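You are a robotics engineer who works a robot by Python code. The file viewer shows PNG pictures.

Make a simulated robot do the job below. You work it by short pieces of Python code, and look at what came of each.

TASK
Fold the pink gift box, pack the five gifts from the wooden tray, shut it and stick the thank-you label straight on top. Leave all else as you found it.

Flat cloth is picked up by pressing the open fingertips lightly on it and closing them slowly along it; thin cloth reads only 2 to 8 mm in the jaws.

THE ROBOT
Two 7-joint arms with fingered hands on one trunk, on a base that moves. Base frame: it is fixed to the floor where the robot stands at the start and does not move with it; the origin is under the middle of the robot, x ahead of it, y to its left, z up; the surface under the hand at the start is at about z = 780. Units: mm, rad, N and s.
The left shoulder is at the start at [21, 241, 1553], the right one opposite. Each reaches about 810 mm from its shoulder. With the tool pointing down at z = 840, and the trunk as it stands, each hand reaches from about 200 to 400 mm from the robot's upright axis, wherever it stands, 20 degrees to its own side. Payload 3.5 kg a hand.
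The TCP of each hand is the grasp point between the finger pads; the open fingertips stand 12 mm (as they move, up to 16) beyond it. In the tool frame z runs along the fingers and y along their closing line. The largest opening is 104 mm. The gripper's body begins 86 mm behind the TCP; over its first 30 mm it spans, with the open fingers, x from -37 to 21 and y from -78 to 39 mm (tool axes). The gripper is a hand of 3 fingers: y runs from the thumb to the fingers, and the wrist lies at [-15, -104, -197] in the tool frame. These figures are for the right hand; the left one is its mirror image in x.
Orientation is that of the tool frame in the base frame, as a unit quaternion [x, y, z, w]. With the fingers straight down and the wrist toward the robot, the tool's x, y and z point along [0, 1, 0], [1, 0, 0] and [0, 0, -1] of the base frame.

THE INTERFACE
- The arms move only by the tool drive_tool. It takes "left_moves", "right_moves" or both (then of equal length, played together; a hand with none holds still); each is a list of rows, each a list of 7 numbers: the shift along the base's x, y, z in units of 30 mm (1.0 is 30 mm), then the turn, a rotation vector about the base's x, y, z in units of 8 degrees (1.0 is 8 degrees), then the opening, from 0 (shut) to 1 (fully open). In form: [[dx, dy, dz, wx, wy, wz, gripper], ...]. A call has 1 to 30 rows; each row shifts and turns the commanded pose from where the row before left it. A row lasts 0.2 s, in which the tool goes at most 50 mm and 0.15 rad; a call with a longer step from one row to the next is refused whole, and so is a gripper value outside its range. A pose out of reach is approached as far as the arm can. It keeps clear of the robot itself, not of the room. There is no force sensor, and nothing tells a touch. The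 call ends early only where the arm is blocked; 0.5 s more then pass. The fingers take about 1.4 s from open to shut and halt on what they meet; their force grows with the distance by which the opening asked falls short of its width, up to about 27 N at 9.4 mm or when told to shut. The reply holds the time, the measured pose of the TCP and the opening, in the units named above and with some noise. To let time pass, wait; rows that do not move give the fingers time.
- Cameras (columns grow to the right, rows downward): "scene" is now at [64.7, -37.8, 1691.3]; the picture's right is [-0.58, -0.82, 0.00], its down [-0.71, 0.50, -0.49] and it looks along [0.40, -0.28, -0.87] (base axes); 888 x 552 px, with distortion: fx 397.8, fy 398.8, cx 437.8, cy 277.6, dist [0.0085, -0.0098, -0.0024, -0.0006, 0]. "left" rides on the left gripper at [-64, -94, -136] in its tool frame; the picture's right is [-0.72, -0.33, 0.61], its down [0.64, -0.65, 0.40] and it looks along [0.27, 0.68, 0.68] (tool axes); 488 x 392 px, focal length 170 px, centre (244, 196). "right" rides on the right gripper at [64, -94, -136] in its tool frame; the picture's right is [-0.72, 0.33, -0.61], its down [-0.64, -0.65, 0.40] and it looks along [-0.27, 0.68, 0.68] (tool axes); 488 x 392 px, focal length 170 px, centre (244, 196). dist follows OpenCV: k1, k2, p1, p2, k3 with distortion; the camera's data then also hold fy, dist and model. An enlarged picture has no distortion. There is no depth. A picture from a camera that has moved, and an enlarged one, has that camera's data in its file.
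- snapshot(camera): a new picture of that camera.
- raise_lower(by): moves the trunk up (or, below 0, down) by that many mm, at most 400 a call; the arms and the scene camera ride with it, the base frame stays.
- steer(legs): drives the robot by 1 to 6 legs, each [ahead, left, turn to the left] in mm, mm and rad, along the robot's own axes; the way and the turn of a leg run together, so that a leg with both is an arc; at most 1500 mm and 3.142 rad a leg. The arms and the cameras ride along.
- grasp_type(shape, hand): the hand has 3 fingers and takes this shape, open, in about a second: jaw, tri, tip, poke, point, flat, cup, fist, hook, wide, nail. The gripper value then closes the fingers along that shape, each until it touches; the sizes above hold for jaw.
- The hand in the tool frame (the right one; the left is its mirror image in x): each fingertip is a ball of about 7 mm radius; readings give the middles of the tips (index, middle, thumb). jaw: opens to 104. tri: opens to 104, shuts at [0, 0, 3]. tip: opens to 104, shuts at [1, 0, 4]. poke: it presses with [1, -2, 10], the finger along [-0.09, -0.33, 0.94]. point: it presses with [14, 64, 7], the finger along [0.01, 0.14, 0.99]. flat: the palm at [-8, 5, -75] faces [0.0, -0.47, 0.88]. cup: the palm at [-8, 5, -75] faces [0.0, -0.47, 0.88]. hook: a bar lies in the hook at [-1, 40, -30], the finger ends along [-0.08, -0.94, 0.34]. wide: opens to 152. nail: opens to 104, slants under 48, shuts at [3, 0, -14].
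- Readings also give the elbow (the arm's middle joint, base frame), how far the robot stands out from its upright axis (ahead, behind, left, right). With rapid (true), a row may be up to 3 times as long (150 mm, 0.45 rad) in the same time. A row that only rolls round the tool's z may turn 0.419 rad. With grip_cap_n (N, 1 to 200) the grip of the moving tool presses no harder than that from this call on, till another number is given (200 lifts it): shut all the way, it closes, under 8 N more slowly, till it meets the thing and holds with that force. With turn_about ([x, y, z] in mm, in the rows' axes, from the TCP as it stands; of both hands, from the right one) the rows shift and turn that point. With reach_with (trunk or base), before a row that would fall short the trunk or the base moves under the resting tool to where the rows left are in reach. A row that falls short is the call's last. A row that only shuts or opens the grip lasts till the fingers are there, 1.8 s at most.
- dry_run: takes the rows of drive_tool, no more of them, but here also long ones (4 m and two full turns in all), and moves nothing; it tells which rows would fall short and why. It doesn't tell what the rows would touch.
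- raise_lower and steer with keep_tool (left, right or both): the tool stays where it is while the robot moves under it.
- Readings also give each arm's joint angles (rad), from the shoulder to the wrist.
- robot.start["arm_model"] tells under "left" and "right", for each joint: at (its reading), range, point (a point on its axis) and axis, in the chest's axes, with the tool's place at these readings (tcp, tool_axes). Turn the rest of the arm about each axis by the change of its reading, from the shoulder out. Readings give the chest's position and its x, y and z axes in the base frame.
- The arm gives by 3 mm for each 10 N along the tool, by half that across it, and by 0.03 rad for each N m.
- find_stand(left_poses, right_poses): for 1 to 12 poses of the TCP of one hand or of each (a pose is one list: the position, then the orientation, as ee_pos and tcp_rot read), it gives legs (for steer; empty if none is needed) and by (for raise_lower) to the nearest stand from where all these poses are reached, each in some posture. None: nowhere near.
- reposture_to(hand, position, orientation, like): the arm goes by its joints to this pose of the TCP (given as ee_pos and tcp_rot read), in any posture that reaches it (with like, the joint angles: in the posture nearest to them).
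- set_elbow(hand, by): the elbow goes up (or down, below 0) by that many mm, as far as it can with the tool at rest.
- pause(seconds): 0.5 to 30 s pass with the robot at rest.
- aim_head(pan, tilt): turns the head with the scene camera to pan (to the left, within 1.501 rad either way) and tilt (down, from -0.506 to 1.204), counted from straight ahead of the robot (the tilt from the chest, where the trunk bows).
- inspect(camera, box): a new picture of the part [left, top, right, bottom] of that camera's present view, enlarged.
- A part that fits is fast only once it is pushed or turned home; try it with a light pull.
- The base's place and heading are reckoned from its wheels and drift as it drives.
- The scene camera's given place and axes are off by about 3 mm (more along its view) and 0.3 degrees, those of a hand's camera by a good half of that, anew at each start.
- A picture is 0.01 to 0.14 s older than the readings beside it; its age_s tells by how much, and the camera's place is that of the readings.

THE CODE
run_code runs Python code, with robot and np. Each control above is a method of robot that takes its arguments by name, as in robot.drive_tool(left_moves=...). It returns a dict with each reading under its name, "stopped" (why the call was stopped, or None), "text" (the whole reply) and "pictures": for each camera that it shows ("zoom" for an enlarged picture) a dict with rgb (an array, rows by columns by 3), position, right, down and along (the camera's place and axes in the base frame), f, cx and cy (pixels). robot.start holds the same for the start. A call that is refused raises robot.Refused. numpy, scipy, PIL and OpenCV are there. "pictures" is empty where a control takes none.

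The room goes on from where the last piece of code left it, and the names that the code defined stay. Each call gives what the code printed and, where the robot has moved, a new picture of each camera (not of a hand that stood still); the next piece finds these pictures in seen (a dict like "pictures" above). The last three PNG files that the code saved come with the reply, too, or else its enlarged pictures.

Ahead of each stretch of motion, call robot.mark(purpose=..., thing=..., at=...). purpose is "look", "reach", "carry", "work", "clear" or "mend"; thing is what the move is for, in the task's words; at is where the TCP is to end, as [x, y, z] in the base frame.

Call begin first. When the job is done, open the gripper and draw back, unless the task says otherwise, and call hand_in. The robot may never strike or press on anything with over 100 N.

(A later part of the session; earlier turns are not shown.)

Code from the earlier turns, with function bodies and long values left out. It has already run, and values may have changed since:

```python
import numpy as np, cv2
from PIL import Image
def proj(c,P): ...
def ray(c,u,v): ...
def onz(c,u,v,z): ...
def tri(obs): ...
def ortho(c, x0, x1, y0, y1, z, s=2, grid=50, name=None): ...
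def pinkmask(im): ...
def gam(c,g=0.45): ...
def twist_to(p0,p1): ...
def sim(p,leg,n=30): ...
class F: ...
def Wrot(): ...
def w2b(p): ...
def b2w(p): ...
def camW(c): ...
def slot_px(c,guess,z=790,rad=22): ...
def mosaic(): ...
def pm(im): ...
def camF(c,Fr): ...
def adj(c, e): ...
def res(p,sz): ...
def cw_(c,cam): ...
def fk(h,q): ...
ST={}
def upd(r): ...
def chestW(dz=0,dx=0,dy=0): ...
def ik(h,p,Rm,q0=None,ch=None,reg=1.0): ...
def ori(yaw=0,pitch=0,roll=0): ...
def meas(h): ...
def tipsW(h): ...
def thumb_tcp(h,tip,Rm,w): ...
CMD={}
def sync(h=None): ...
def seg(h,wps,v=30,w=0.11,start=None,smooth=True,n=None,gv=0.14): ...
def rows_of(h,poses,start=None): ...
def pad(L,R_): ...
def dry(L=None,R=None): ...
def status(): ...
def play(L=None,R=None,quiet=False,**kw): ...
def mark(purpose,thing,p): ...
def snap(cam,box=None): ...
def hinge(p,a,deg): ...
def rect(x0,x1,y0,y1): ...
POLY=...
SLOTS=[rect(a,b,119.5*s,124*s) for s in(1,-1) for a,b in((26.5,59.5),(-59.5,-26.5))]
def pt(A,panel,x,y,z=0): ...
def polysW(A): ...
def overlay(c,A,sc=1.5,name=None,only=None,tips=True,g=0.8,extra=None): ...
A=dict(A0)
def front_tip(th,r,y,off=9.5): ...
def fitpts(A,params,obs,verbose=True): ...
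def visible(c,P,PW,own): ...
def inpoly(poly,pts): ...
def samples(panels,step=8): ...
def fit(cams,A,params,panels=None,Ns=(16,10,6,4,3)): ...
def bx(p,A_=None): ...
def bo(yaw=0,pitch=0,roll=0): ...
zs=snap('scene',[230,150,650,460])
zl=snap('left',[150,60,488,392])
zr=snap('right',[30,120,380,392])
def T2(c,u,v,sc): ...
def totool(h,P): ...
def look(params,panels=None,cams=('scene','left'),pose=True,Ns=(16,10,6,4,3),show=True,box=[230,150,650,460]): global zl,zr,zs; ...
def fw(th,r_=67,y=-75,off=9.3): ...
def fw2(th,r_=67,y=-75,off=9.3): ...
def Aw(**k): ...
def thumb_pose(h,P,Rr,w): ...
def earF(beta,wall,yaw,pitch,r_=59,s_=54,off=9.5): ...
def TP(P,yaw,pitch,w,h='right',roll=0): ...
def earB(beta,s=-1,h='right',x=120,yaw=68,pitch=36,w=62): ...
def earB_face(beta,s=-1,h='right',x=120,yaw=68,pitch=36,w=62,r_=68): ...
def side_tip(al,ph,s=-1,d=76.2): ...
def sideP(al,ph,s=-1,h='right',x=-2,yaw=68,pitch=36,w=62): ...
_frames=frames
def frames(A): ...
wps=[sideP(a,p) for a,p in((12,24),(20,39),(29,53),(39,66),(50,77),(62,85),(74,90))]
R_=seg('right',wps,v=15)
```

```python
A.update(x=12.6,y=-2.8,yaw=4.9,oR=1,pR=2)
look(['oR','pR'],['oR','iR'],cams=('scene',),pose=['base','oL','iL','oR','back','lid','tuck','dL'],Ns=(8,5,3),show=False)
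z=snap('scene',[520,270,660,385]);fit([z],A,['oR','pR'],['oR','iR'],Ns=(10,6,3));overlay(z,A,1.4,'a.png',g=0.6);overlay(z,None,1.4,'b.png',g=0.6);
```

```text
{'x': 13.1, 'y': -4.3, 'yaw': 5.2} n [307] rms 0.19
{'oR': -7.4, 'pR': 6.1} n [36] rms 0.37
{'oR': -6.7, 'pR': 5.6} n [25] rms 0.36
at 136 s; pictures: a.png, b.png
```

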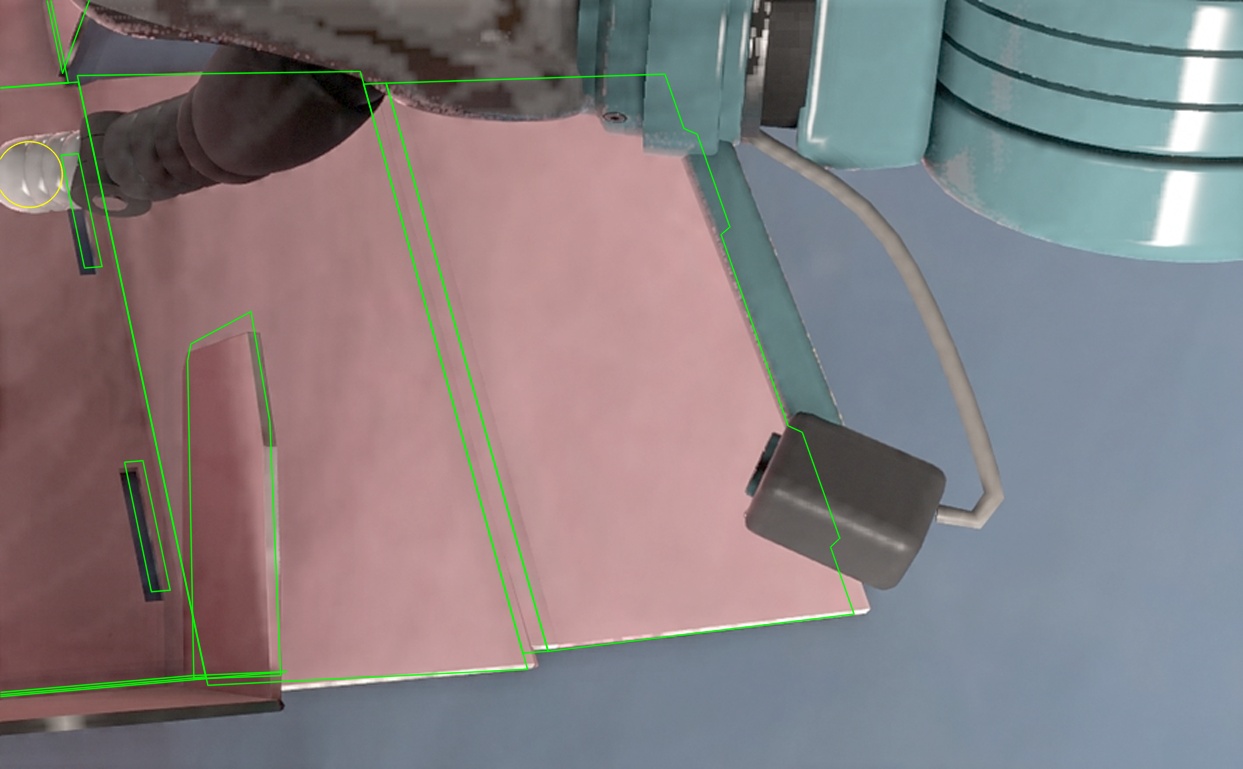

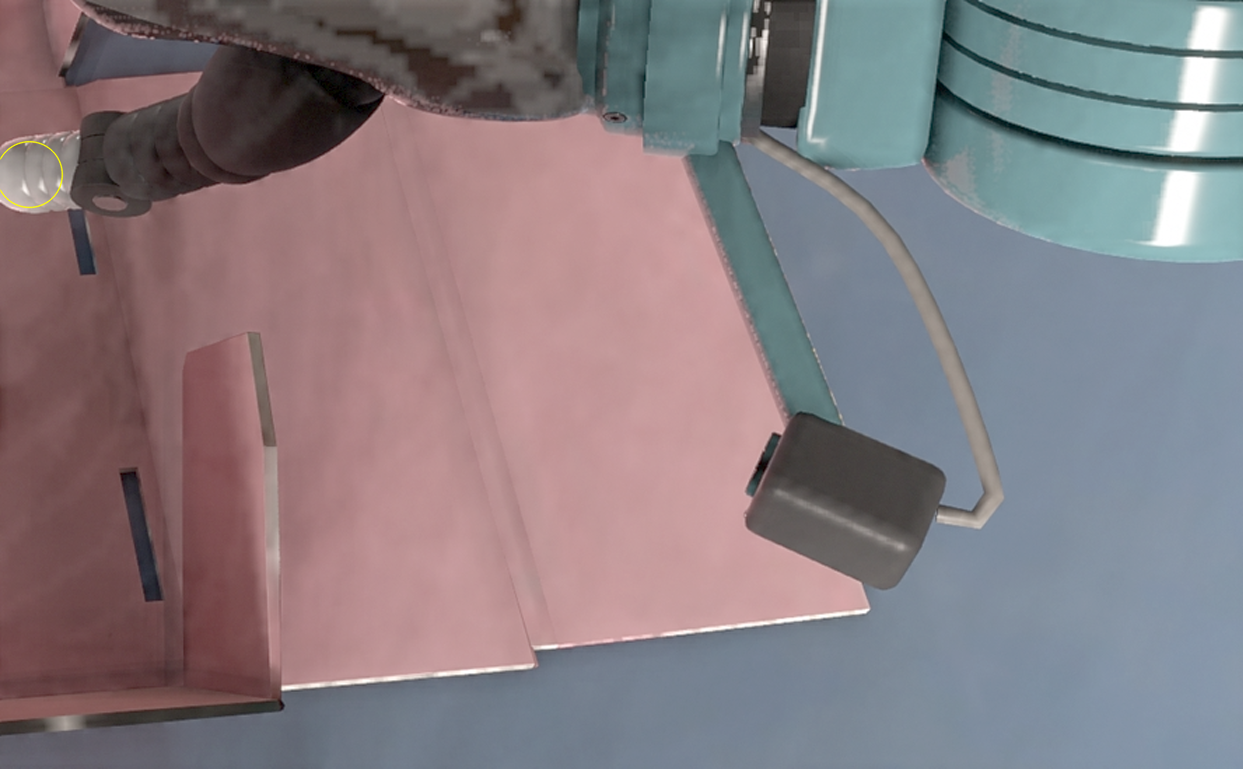

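```python
for i,P in enumerate(SLOTS): POLY['s%d'%i]=P
__frames=frames
def frames(A):
    T=__frames(A)
    for i in range(4): T['s%d'%i]=T['base']
    return T
_samples=samples
def samples(panels,step=8):
    out=_samples([k for k in panels if k[0]!='s'],step)
    for k in panels:
        if k[0]=='s':
            P=np.array(POLY[k],float)
            for a,b in zip(P,np.roll(P,-1,0)):
                Ln=np.linalg.norm(b-a)
                for t in (np.linspace(0.15,0.85,14) if Ln>9 else [0.3,0.4,0.5,0.6,0.7]): out.append((k,a+(b-a)*t,(b-a)/Ln))
    return out
SL=['s0','s1','s2','s3']
A.update(x=12.6,y=-2.8,yaw=4.9,oR=0,pR=2)
fit([zs],A,['x','y','yaw'],SL+['oL','oR','lid','tuck','dL','dR'],Ns=(4,3,2))
def innerP(ph,s=-1,h='right',x=-2,yaw=68,pitch=36,w=62,face=None,r_=67):
    b=np.radians(ph);rad=np.array([0,s*np.cos(b),np.sin(b)]);nrm=np.array([0,s*np.sin(b),-np.cos(b)])
    p1=np.array([x,s*213.3,-0.8])+76.2*rad+[0,s*3.3,8]-3.5*rad+[0,-s*2.0,0.5]
    E,_,_=side_tip(0,ph,s,d=r_);p2=E+[x,0,0]+9.3*nrm
    k=np.clip((ph-100)/40,0,1) if face is None else face
    return TP(p1*(1-k)+p2*k,-s*yaw,pitch,w,h)
mark("mend","pink gift box",innerP(40)[0])
R_=seg('right',[TP([3,-160,102],68,36,62),TP([0,-280,45],68,36,62),TP([-2,-301,14],68,36,62)+(18,)],v=40)
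R_+=seg('right',[TP([-2,-298,5.5],68,36,62),TP([-2,-284,5.5],68,36,62),TP([-2,-286,9],68,36,62),innerP(6),innerP(14)+(7,),innerP(27)+(9,),innerP(40)+(9,)],v=4,smooth=False,start=R_[-1])
play(None,R_)
A.update(pR=40)
look(['oR','pR'],['oR','iR'],cams=('scene','right'),pose=False)
print(tipsW('right'));overlay(snap('right',[110,180,310,340]),A,2.2,'b.png',g=0.6);
```

```text
{'x': 12.7, 'y': -3.4, 'yaw': 5.0} n [286] rms 0.15
["right joints allow a turn about the tool's z of: [0.873, -4.189]"]
left at [13.1 41.4 13.4] err [ 3.1 -3.6  8.9] rot [-0.3 -0.4  0.2] w 66.8 q [ 0.69  0.5  -1.07  1.66  1.11 -1.   -0.64]
right at [  43.2 -249.9   80.1] err [ 0.3 -5.6  1.5] rot [-0.9 -0.4 -0.3] w 61.1 q [ 1.06  1.13 -1.7   1.44  0.02  0.84  0.88]
{'oR': -0.9, 'pR': 35.7} n [86, 89] rms 0.36
[[  47.52 -216.91   98.95]
 [  63.07 -220.48   98.28]
 [  34.35 -280.81   54.69]]
at 141 s; pictures: scene, right, a.png, b.png
```

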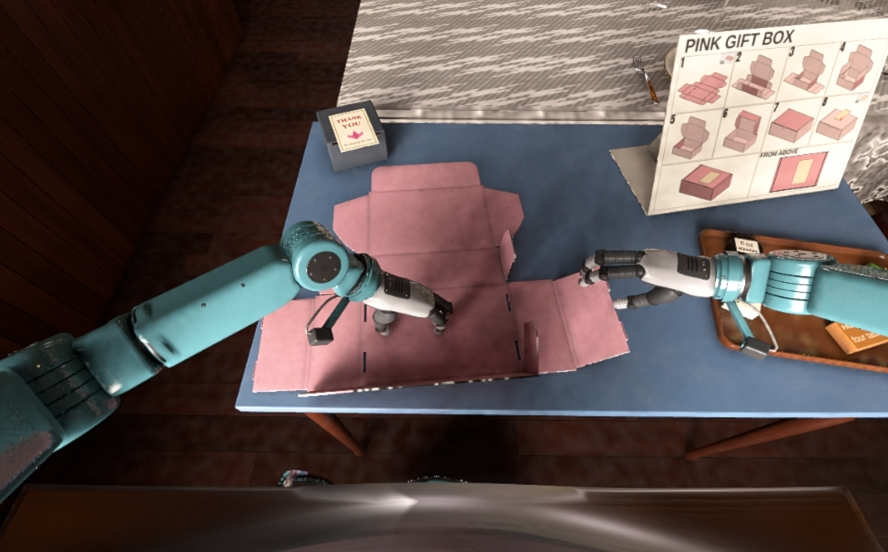

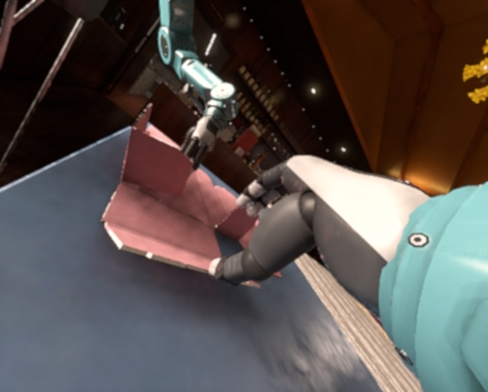

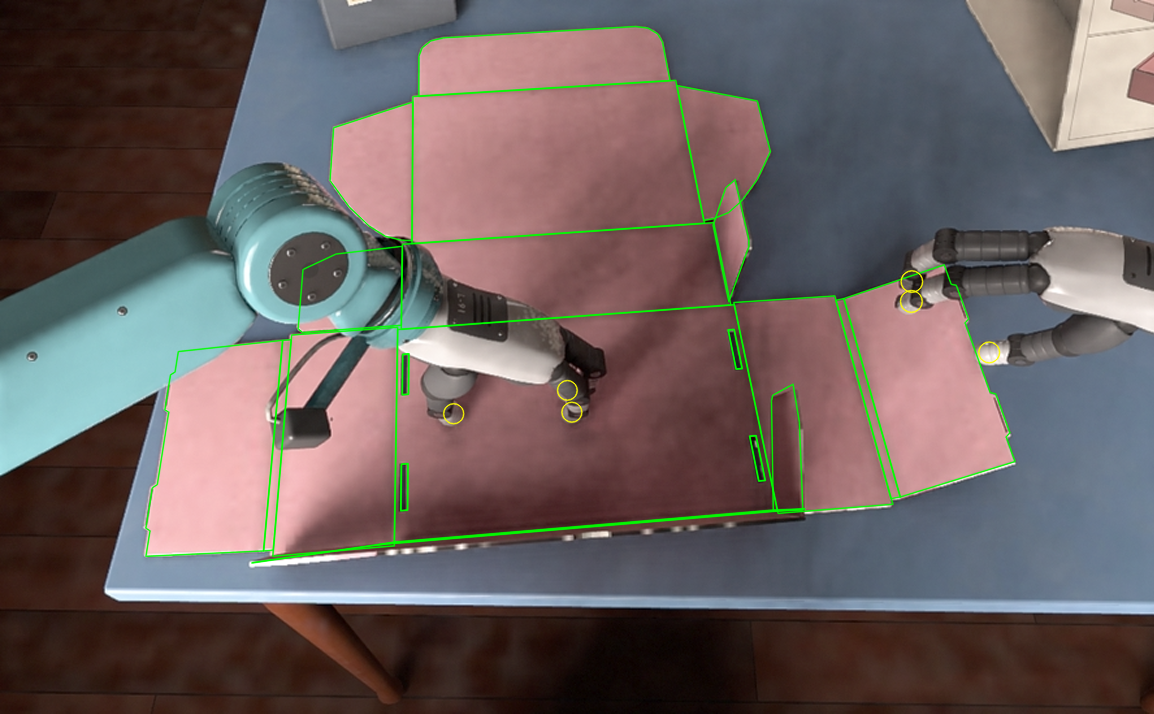

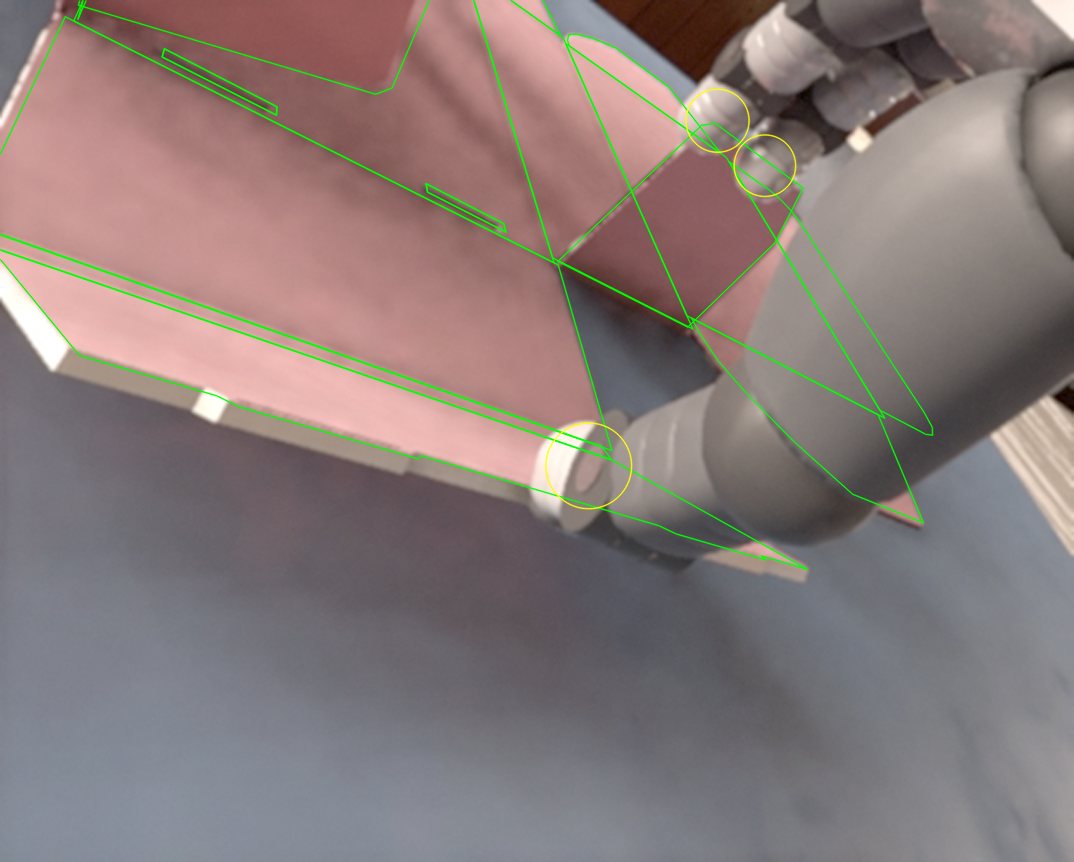

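```python
wps=[innerP(p) for p in(52,65,78,90,102,114,126,137,146)]
mark("work","pink gift box",wps[-1][0])
play(None,seg('right',wps,v=10));upd(robot.pause(seconds=4))
A.update(pR=142,oR=0)
look(['oR','pR','qR'],['oR','iR'],cams=('scene','right'),pose=False)
print(tipsW('right'));overlay(snap('right',[60,160,330,380]),A,2.2,'b.png',g=0.6);
```

```text
["right joints allow a turn about the tool's z of: [2.618, -4.189]"]
left at [13.  41.8 13.4] err [ 3.  -3.2  8.9] rot [-0.3 -0.4  0.2] w 66.8 q [ 0.69  0.5  -1.07  1.66  1.11 -1.   -0.64]
right at [  34.  -129.2   80.2] err [0.8 3.7 5.7] rot [ 0.3 -0.3  0.1] w 64.5 q [ 1.02  0.99 -1.68  1.67  0.07  0.49  0.83]
{'oR': -0.2, 'pR': 144.9, 'qR': -66.1} n [52, 45] rms 0.3
[[  38.49 -101.19   94.72]
 [  54.06 -104.68   93.94]
 [  25.37 -163.09   49.82]]
at 148 s; pictures: scene, right, a.png, b.png
```

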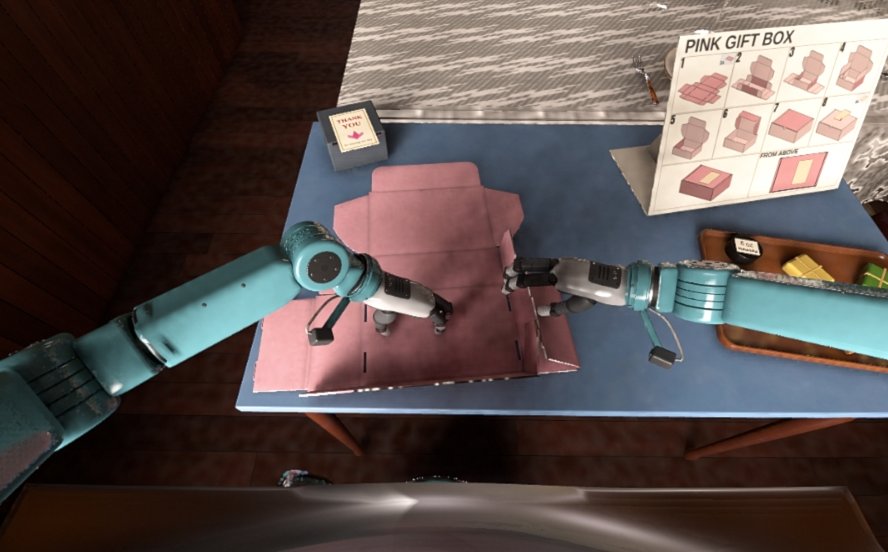

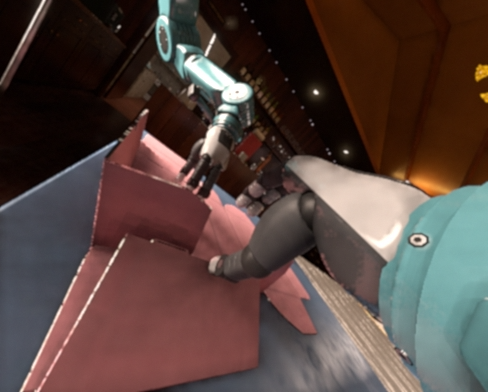

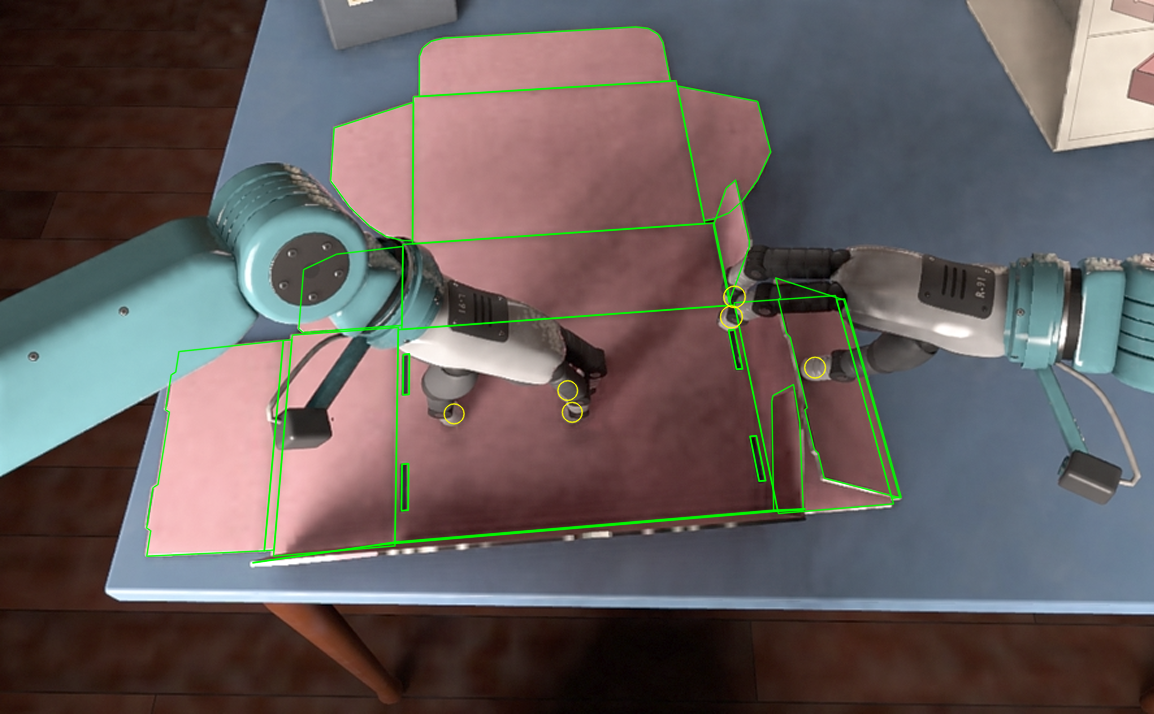

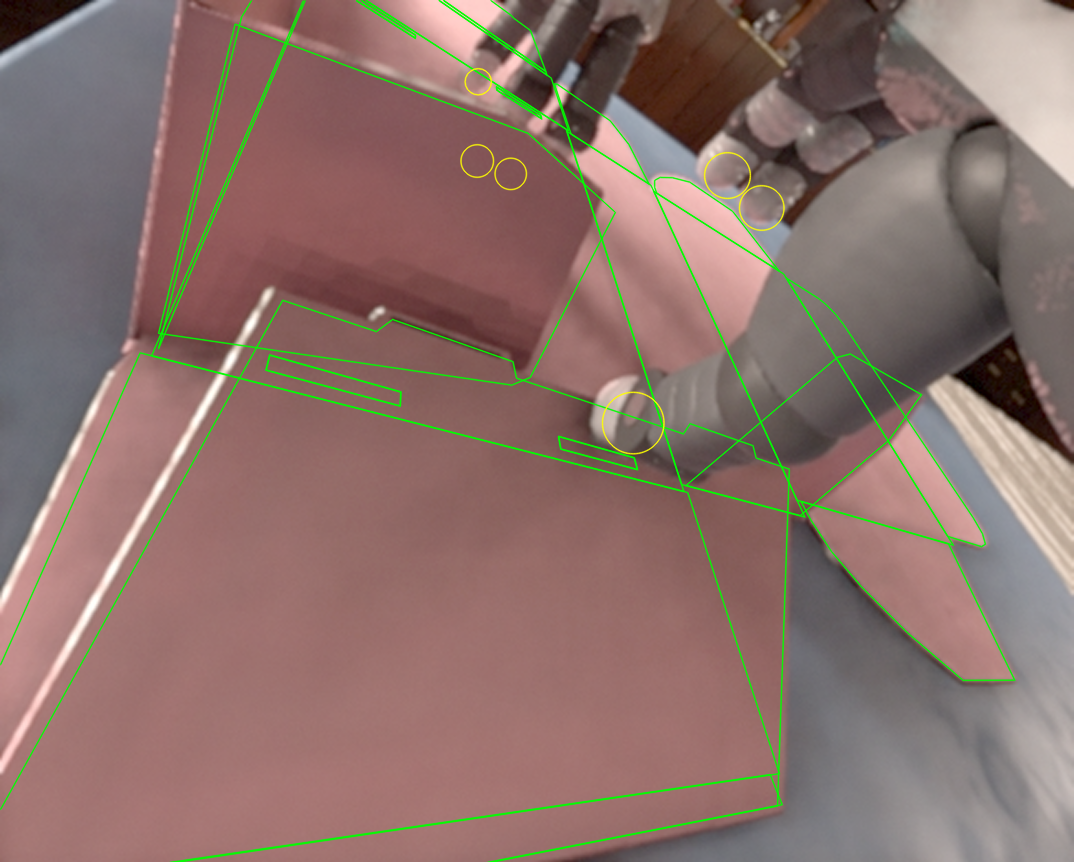

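```python
def side_pt(al,ga,r_,s=-1,x=12,b=8):
    a=np.radians(al);bb=np.radians(al+b);c=np.radians(ga)
    u=79*np.cos(a)+6.3*np.cos(bb)+r_*np.cos(c);z=-0.8+79*np.sin(a)+6.3*np.sin(bb)+r_*np.sin(c)
    return np.array([x,s*(128+u),z]),np.array([0,s*np.sin(c),-np.cos(c)])
def CP(P,yaw,pitch,w,roll=0): return (bx(P),bo(yaw,pitch,roll),w/104)
wps=[]
for ga,r_,x,yaw,pi,w in((128,60,2,72,28,56),(110,57,7,78,17,46),(92,55,10,84,7,36),(84,54,12,88,2,26)):
    P,n=side_pt(0,ga,r_,x=x);wps.append(TP(P+9.5*n,yaw,pi,w))
P,n=side_pt(0,90,56);wps.append(CP(P,89,0,8));wps.append(CP(P,89,0,0));
mark("reach","pink gift box",wps[-1][0])
R_=seg('right',wps,v=14);R_+=[R_[-1]]*2;dry(None,R_);play(None,R_)
A.update(pR=90,qR=-38)
look(['oR','pR'],['oR','iR'],cams=('scene','right'),pose=False)
print(tipsW('right'));overlay(zr,A,2.2,'b.png',g=0.6);
```

```text
DRY 11 every row is in reach
right fingertips at the last pose, as now bent (base frame): [[742.0, -599.0, 835.0], [745.0, -582.0, 835.0], [819.0, -604.0, 836.0]]
["right joints allow a turn about the tool's z of: [0.524, -4.538]"]
left at [13.  41.6 13.4] err [ 3.  -3.4  8.9] rot [-0.3 -0.4  0.2] w 66.8 q [ 0.69  0.5  -1.07  1.67  1.11 -1.   -0.64]
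right at [  44.3 -216.9   57.6] err [ 1.  -2.2  1.5] rot [ 0.2 -0.3 -0. ] w 12.7 q [ 1.67  0.82 -2.29  1.58 -0.65  0.61  1.54]
{'oR': 1.8, 'pR': 90.6} n [60, 26] rms 0.36
[[  38.72 -206.17   55.71]
 [  54.   -203.9    54.8 ]
 [  42.   -217.58   58.59]]
at 151 s; pictures: scene, right, a.png, b.png
```

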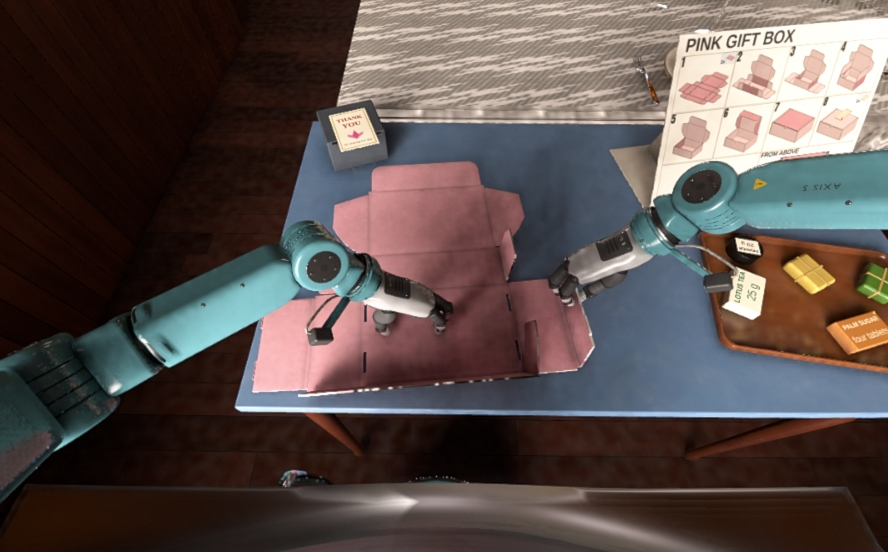

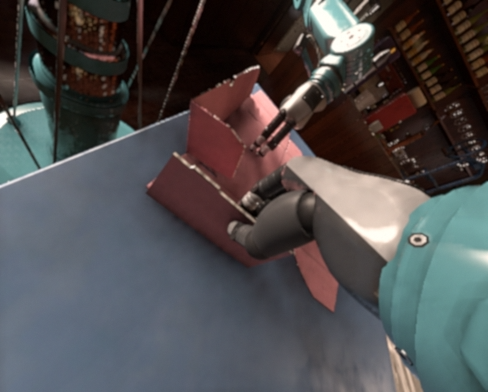

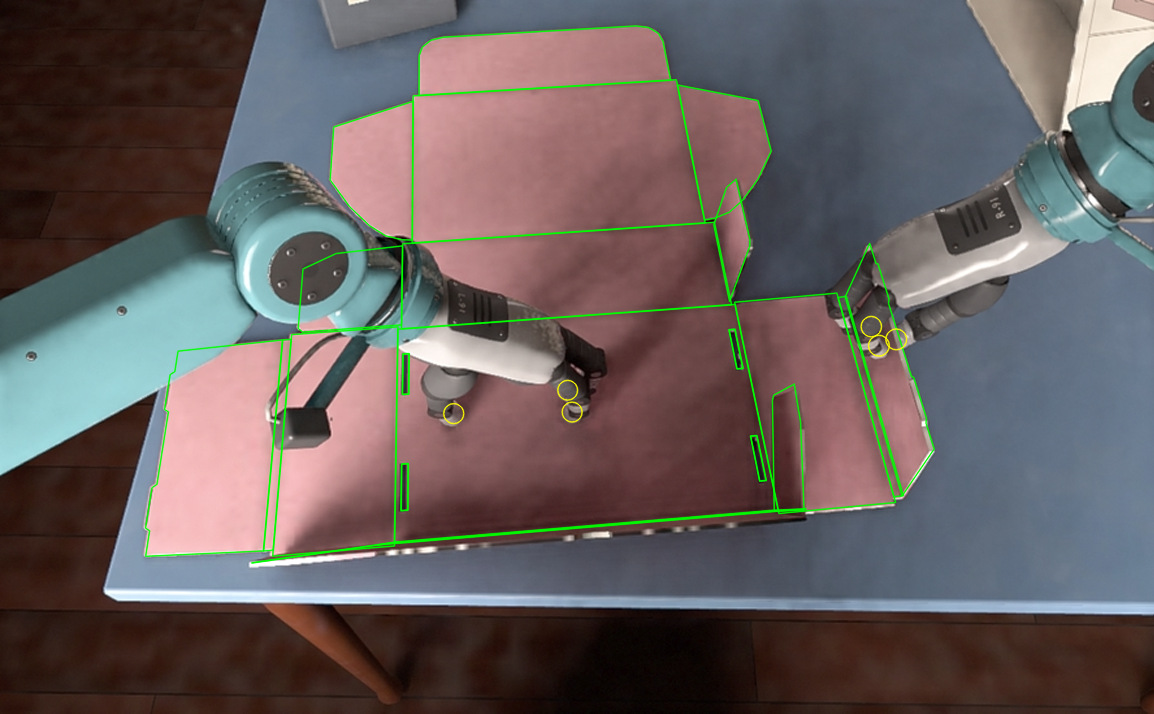

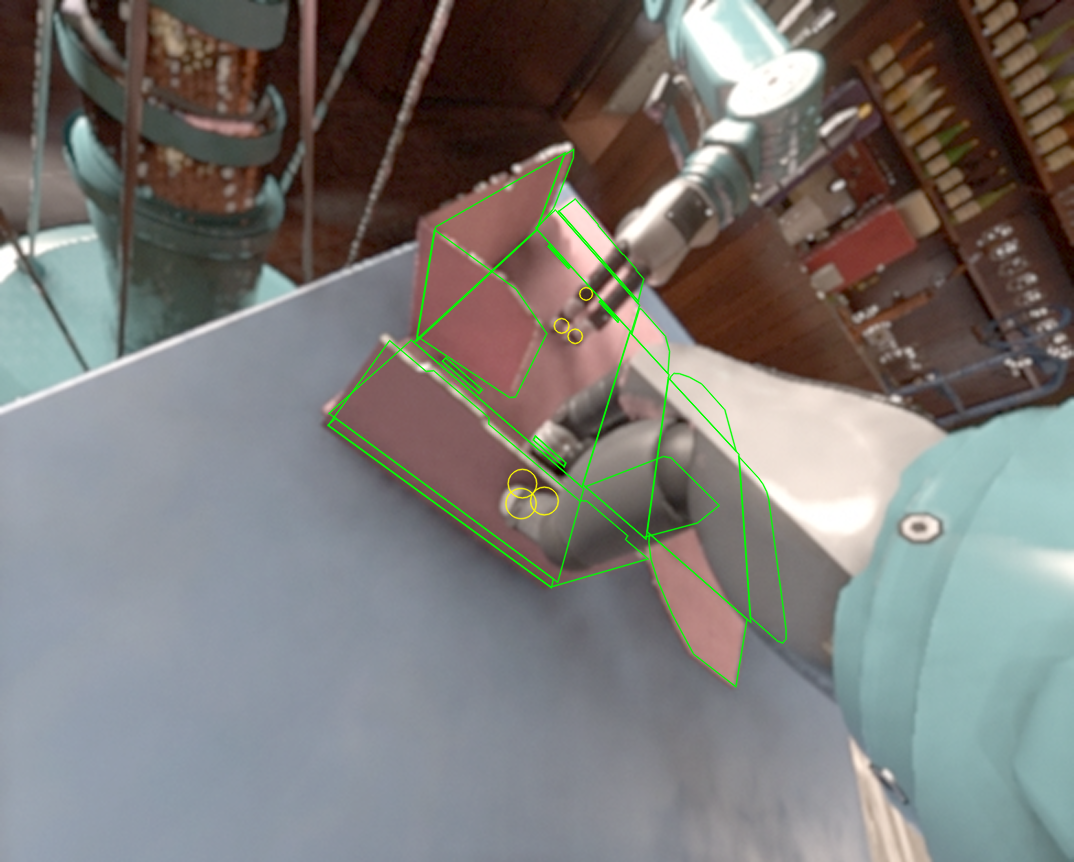

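```python
print(ST['right_fingertips'],b2w(ST['right_elbow']))
wps=[]
for al,ga,pi in((0,90,0),(12,96,-3),(26,103,-8),(41,110,-13),(56,117,-17),(71,123,-21),(85,128,-24)):
    P,n=side_pt(al,ga,55,b=4);wps.append(CP(P,89,pi,0))
mark("work","pink gift box",wps[-1][0])
R_=seg('right',wps,v=14);dry(None,R_);play(None,R_);upd(robot.pause(seconds=4))
A.update(oR=84,pR=44,qR=-20)
look(['oR','pR'],['oR','iR'],cams=('scene','right','left'),pose=False)
print(tipsW('right'),ST['right_width']);overlay(zr,A,2.2,'b.png',g=0.6);overlay(zl,A,2.2,'c.png',g=0.6);
```

```text
[[4.8, 11.1, 1.9], [-10.6, 12.3, 2.9], [2.3, -0.5, -1.0]] [-103.47 -444.75  438.1 ]
DRY 11 every row is in reach
right fingertips at the last pose, as now bent (base frame): [[660.0, -588.0, 904.0], [661.0, -572.0, 904.0], [670.0, -586.0, 911.0]]
["right joints allow a turn about the tool's z of: [0.175, -5.76]"]
left at [13.  41.5 13.4] err [ 3.  -3.5  8.9] rot [-0.3 -0.2  0.1] w 66.8 q [ 0.69  0.5  -1.07  1.66  1.11 -1.   -0.65]
right at [  33.  -105.3  127.7] err [-0.5 -2.2  0.2] rot [-0.1 -0.   0.4] w 10.0 q [ 1.88  0.4  -2.22  1.78 -1.37  0.78  2.72]
{'oR': 84.4, 'pR': 48.0} n [35, 21, 35] rms 0.41
[[  26.38  -97.21  122.39]
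 [  43.56  -94.95  122.15]
 [  32.12 -105.82  130.16]] 9.1
at 157 s; pictures: scene, right, a.png, b.png, c.png
```

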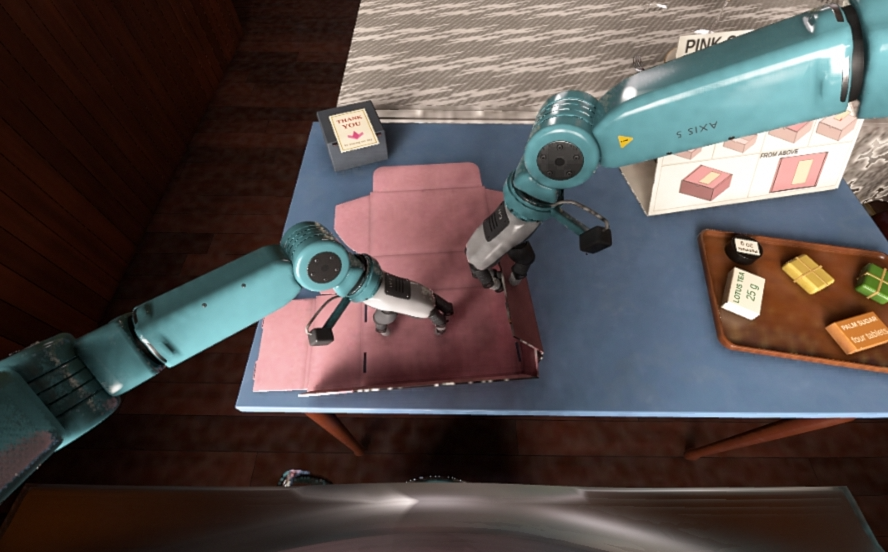

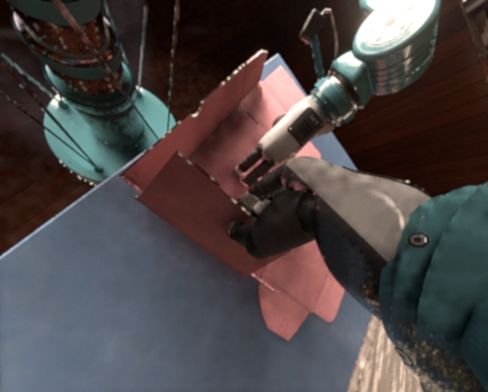

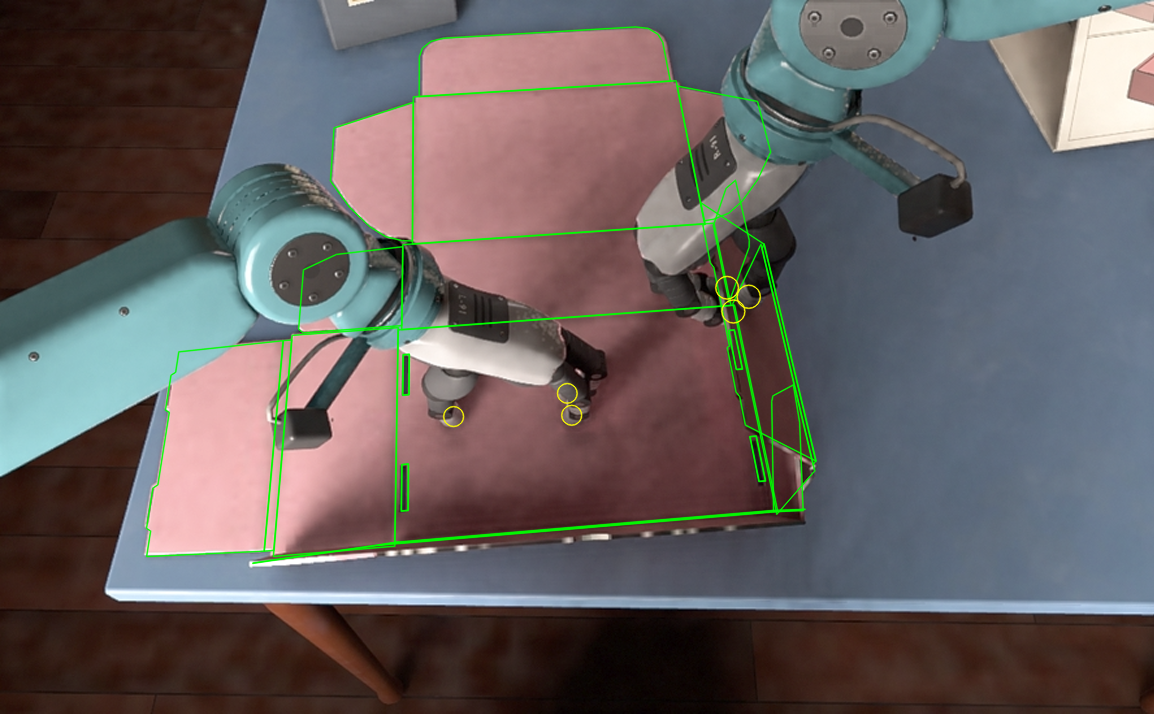

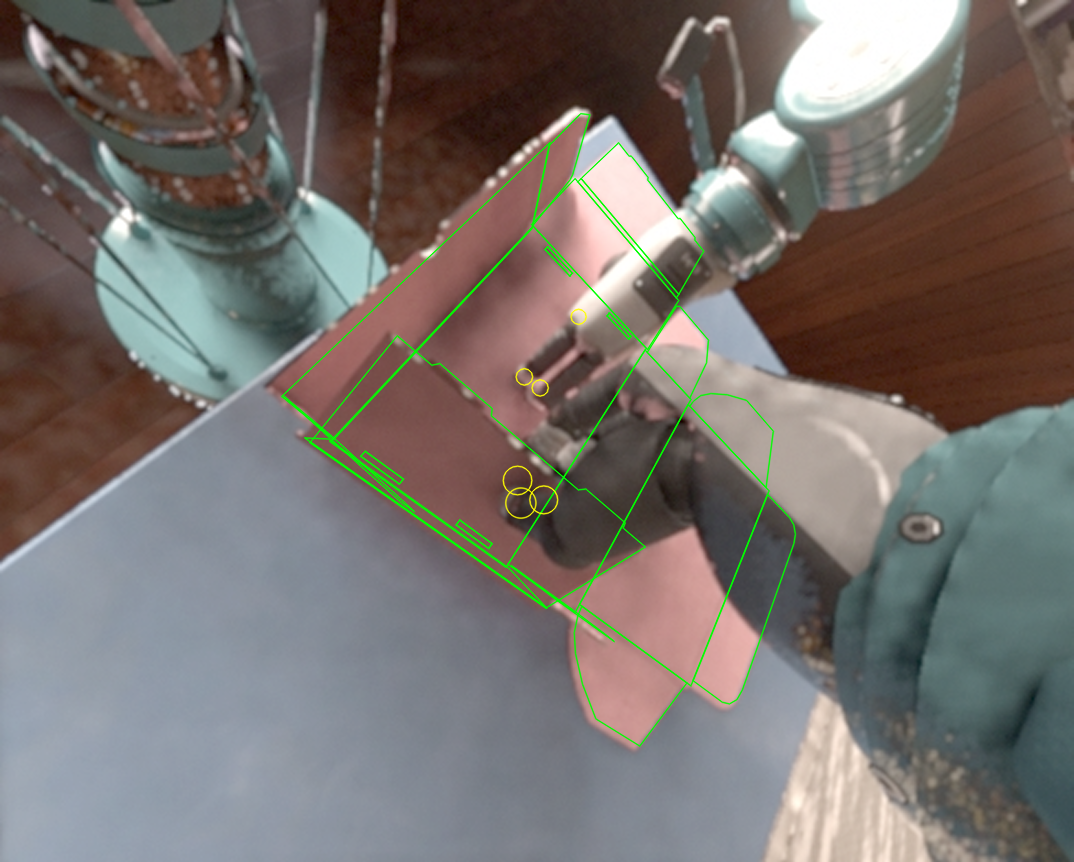

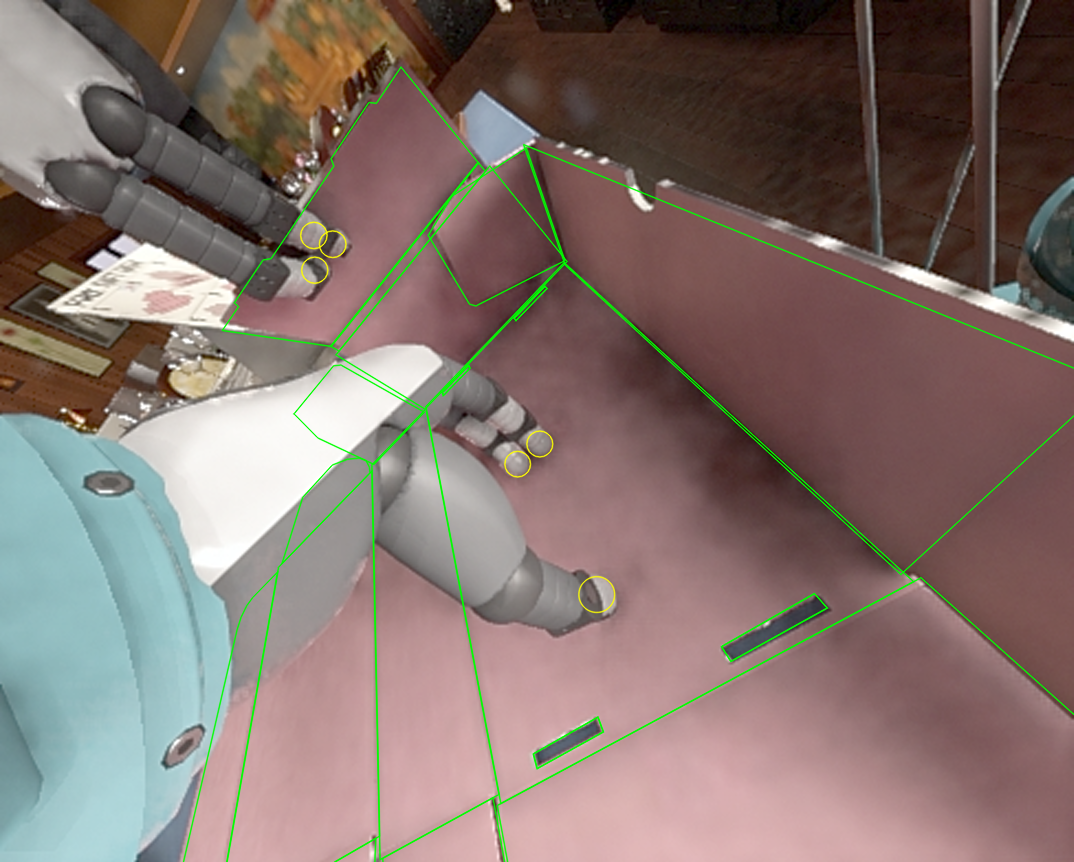

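```python
def hand_spheres(h,w):
    S=[('thumb',0,-(w/2+7.5),3,8.5),('thumb2',0,-(0.46*w+15),-8,9),('thumbIP',0,-(0.40*w+22),-18.5,10.5),('thumbP',0,-(0.3*w+29),-34,11),('thumbM',0,-(0.2*w+35),-50,14),('thumbB',0,-(0.08*w+40),-76,20)]
    for x in(6,-11):
        xx=x*1.25+0.6
        S+=[('tip',x,w/2+7,4,8),('dip',x,0.47*w+16,-11,9),('mp',xx,0.41*w+22,-23,9.5),('pip',xx,0.34*w+28,-36,10.5),('prox',xx,0.17*w+30,-58,10.5),('mcp',xx*1.1-2,27,-80,13)]
    for x in(-18,4): S+=[('palm',x,10,-93,17),('palm2',x-2,-15,-106,19),('palm3',x*0.6-7,-40,-122,24)]
    S+=[('flange',-15,-65,-146,34),('wrist',-15,-104,-197,50),('cam',66,-102,-143,20),('brk',35,-85,-145,10)]
    return [s[0] for s in S],np.array([s[1:4] for s in S],float)*[1 if h=='right' else -1,1,1],np.array([s[4] for s in S])
def spheresW(h,pose):
    p,Rm,g=pose;n,C,r_=hand_spheres(h,104*g);return n,C@Rm.T+p,r_
def dist_poly(Q,C):
    n=np.cross(Q[1]-Q[0],Q[-1]-Q[0]);n/=np.linalg.norm(n);e1=(Q[1]-Q[0])/np.linalg.norm(Q[1]-Q[0]);e2=np.cross(n,e1)
    poly=np.c_[(Q-Q[0])@e1,(Q-Q[0])@e2].astype(np.float32);q=np.c_[(C-Q[0])@e1,(C-Q[0])@e2];dn=(C-Q[0])@n
    dd=np.array([max(0,-cv2.pointPolygonTest(poly,(float(a),float(b)),True)) for a,b in q]);return np.hypot(dd,dn)
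def clear(h,poses,As=None,other=None,thr=6,skip=()):
    oh='left' if h=='right' else 'right';worst={}
    for i,ps in enumerate(poses):
        B=A if As is None else (As[min(i,len(As)-1)] if isinstance(As,list) else As);n,C,r_=spheresW(h,ps)
        items={k:dist_poly(Q,C)-r_-1.5 for k,Q in polysW(B).items() if k[0]!='s' and k not in skip}
        op=CMD[oh] if other is None else other[min(i,len(other)-1)];n2,C2,r2=spheresW(oh,op)
        items['other']=(np.linalg.norm(C[:,None]-C2[None],axis=2)-r2).min(1)-r_
        items['table']=np.where((C[:,0]>-120-r_)&(C[:,1]<302+r_),C[:,2]-r_+2,99)
        for k,d in items.items():
            j=d.argmin()
            if d[j]<thr and d[j]<worst.get(k,(99,))[0]: worst[k]=(round(float(d[j]),1),n[j],i)
    print('clear',h,len(poses),worst)
def ikpath(h,poses,step=2):
    q=None;out=[]
    for ps in poses[step-1::step]+[poses[-1]]:
        q,e,pts=ik(h,ps[0],ps[1],q0=q);out.append(e)
    print('ik',h,'max err',round(max(out),1),'q end',q,'elbow',pts[3].round())
im=overlay(zs,None,1.4,tips=False)
for h in('left','right'):
    p,Rm=meas(h);n,C,r_=spheresW(h,(p,Rm,0.03 if h=='right' else 0.64))
    for c_,rr in zip(C,r_): cv2.circle(im,tuple(((proj(zs,c_)+.5)*1.4).astype(int)),int(1.4*rr*zs['f']/((c_-zs['position'])@zs['along'])),(255,255,0),1,cv2.LINE_AA)
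Image.fromarray(im).save('a.png')
wps=[]
for al,ga,pi,w in((72,124,-18,0),(58,120,-10,0),(52,120,-5,30)):
    P,n=side_pt(al,ga,55,b=4);wps.append(CP(P,87,pi,w))
R1=seg('right',wps,v=14)
def fwp(th,y=-55,r_=66,off=9.5): return TP(front_tip(th,r_,y,off),57,40,46)
R2=seg('right',[CP(P+[-10,12,58],80,8,46),TP([-95,-95,165],64,28,46),TP([-128,-60,95],57,40,46),fwp(66,off=14)+(16,)],v=35,start=R1[-1])
B=Aw(oR=50,pR=72,qR=-30);clear('right',R2,B);ikpath('right',R1+R2);dry(None,R1+R2);
```

```text
clear right 12 {}
ik right max err 0.1 q end [ 0.13  0.93 -1.04  2.12 -2.42 -0.04  2.89] elbow [-308. -465.  258.]
DRY 18 every row is in reach
right fingertips at the last pose, as now bent (base frame): [[577.0, -695.0, 862.0], [589.0, -681.0, 864.0], [589.0, -698.0, 858.0]]
at 157 s; pictures: scene, a.png
```

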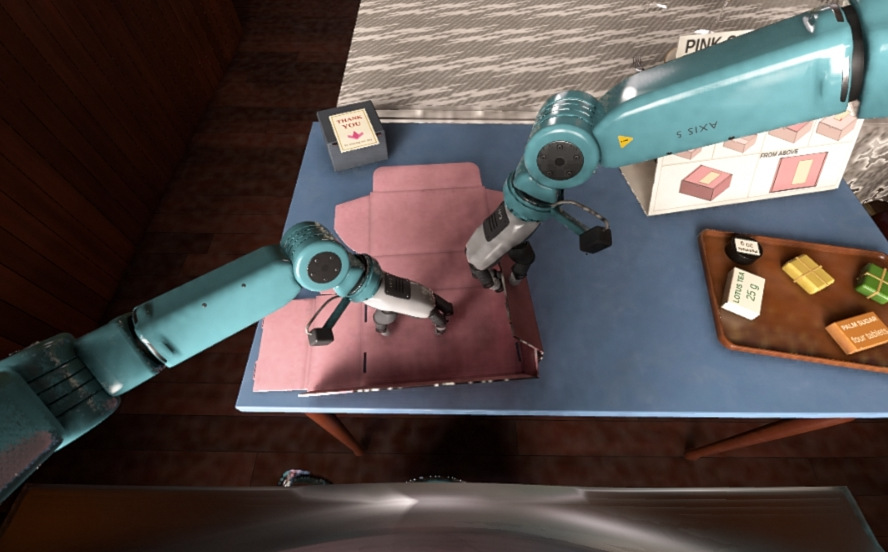

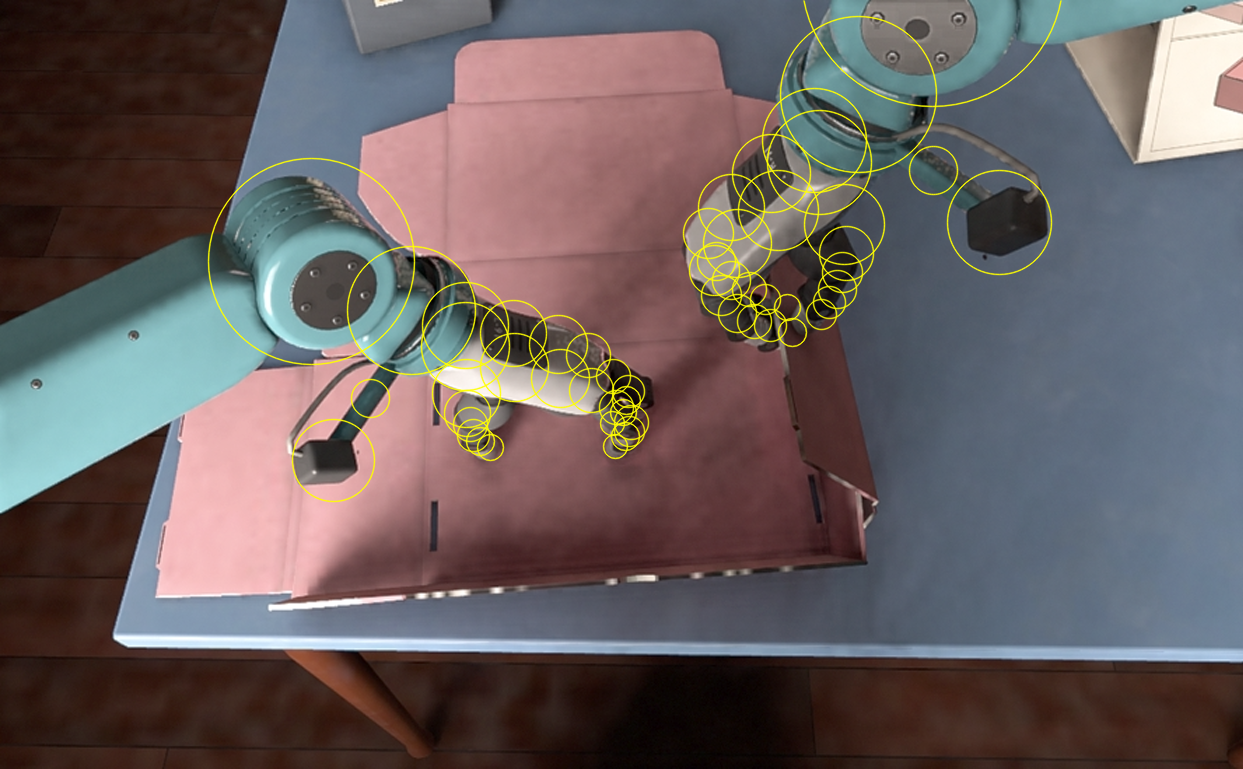

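```python
mark("clear","pink gift box",R2[-1][0])
play(None,R1+R2)
A.update(oR=50,pR=72,qR=-30)
look(['oR','pR'],['oR','iR'],cams=('scene','left'),pose=False,Ns=(30,20,12,6,4))
overlay(zl,A,2.2,'c.png',g=0.6);
```

```text
["right joints allow a turn about the tool's z of: [0.873, -1.571]"]
left at [11.  41.8 12.5] err [ 1.  -3.2  8. ] rot [-0.4 -0.3  0. ] w 67.2 q [ 0.69  0.5  -1.07  1.66  1.11 -1.   -0.65]
right at [-90.5 -50.7  76.8] err [ 1.9 -1.4  1.2] rot [-0.2 -0.4 -0.2] w 46.2 q [ 1.03  0.93 -2.13  2.12 -1.48 -0.61  2.21]
{'oR': 44.1, 'pR': 63.3} n [68, 47] rms 0.55
at 161 s; pictures: scene, right, a.png, c.png
```

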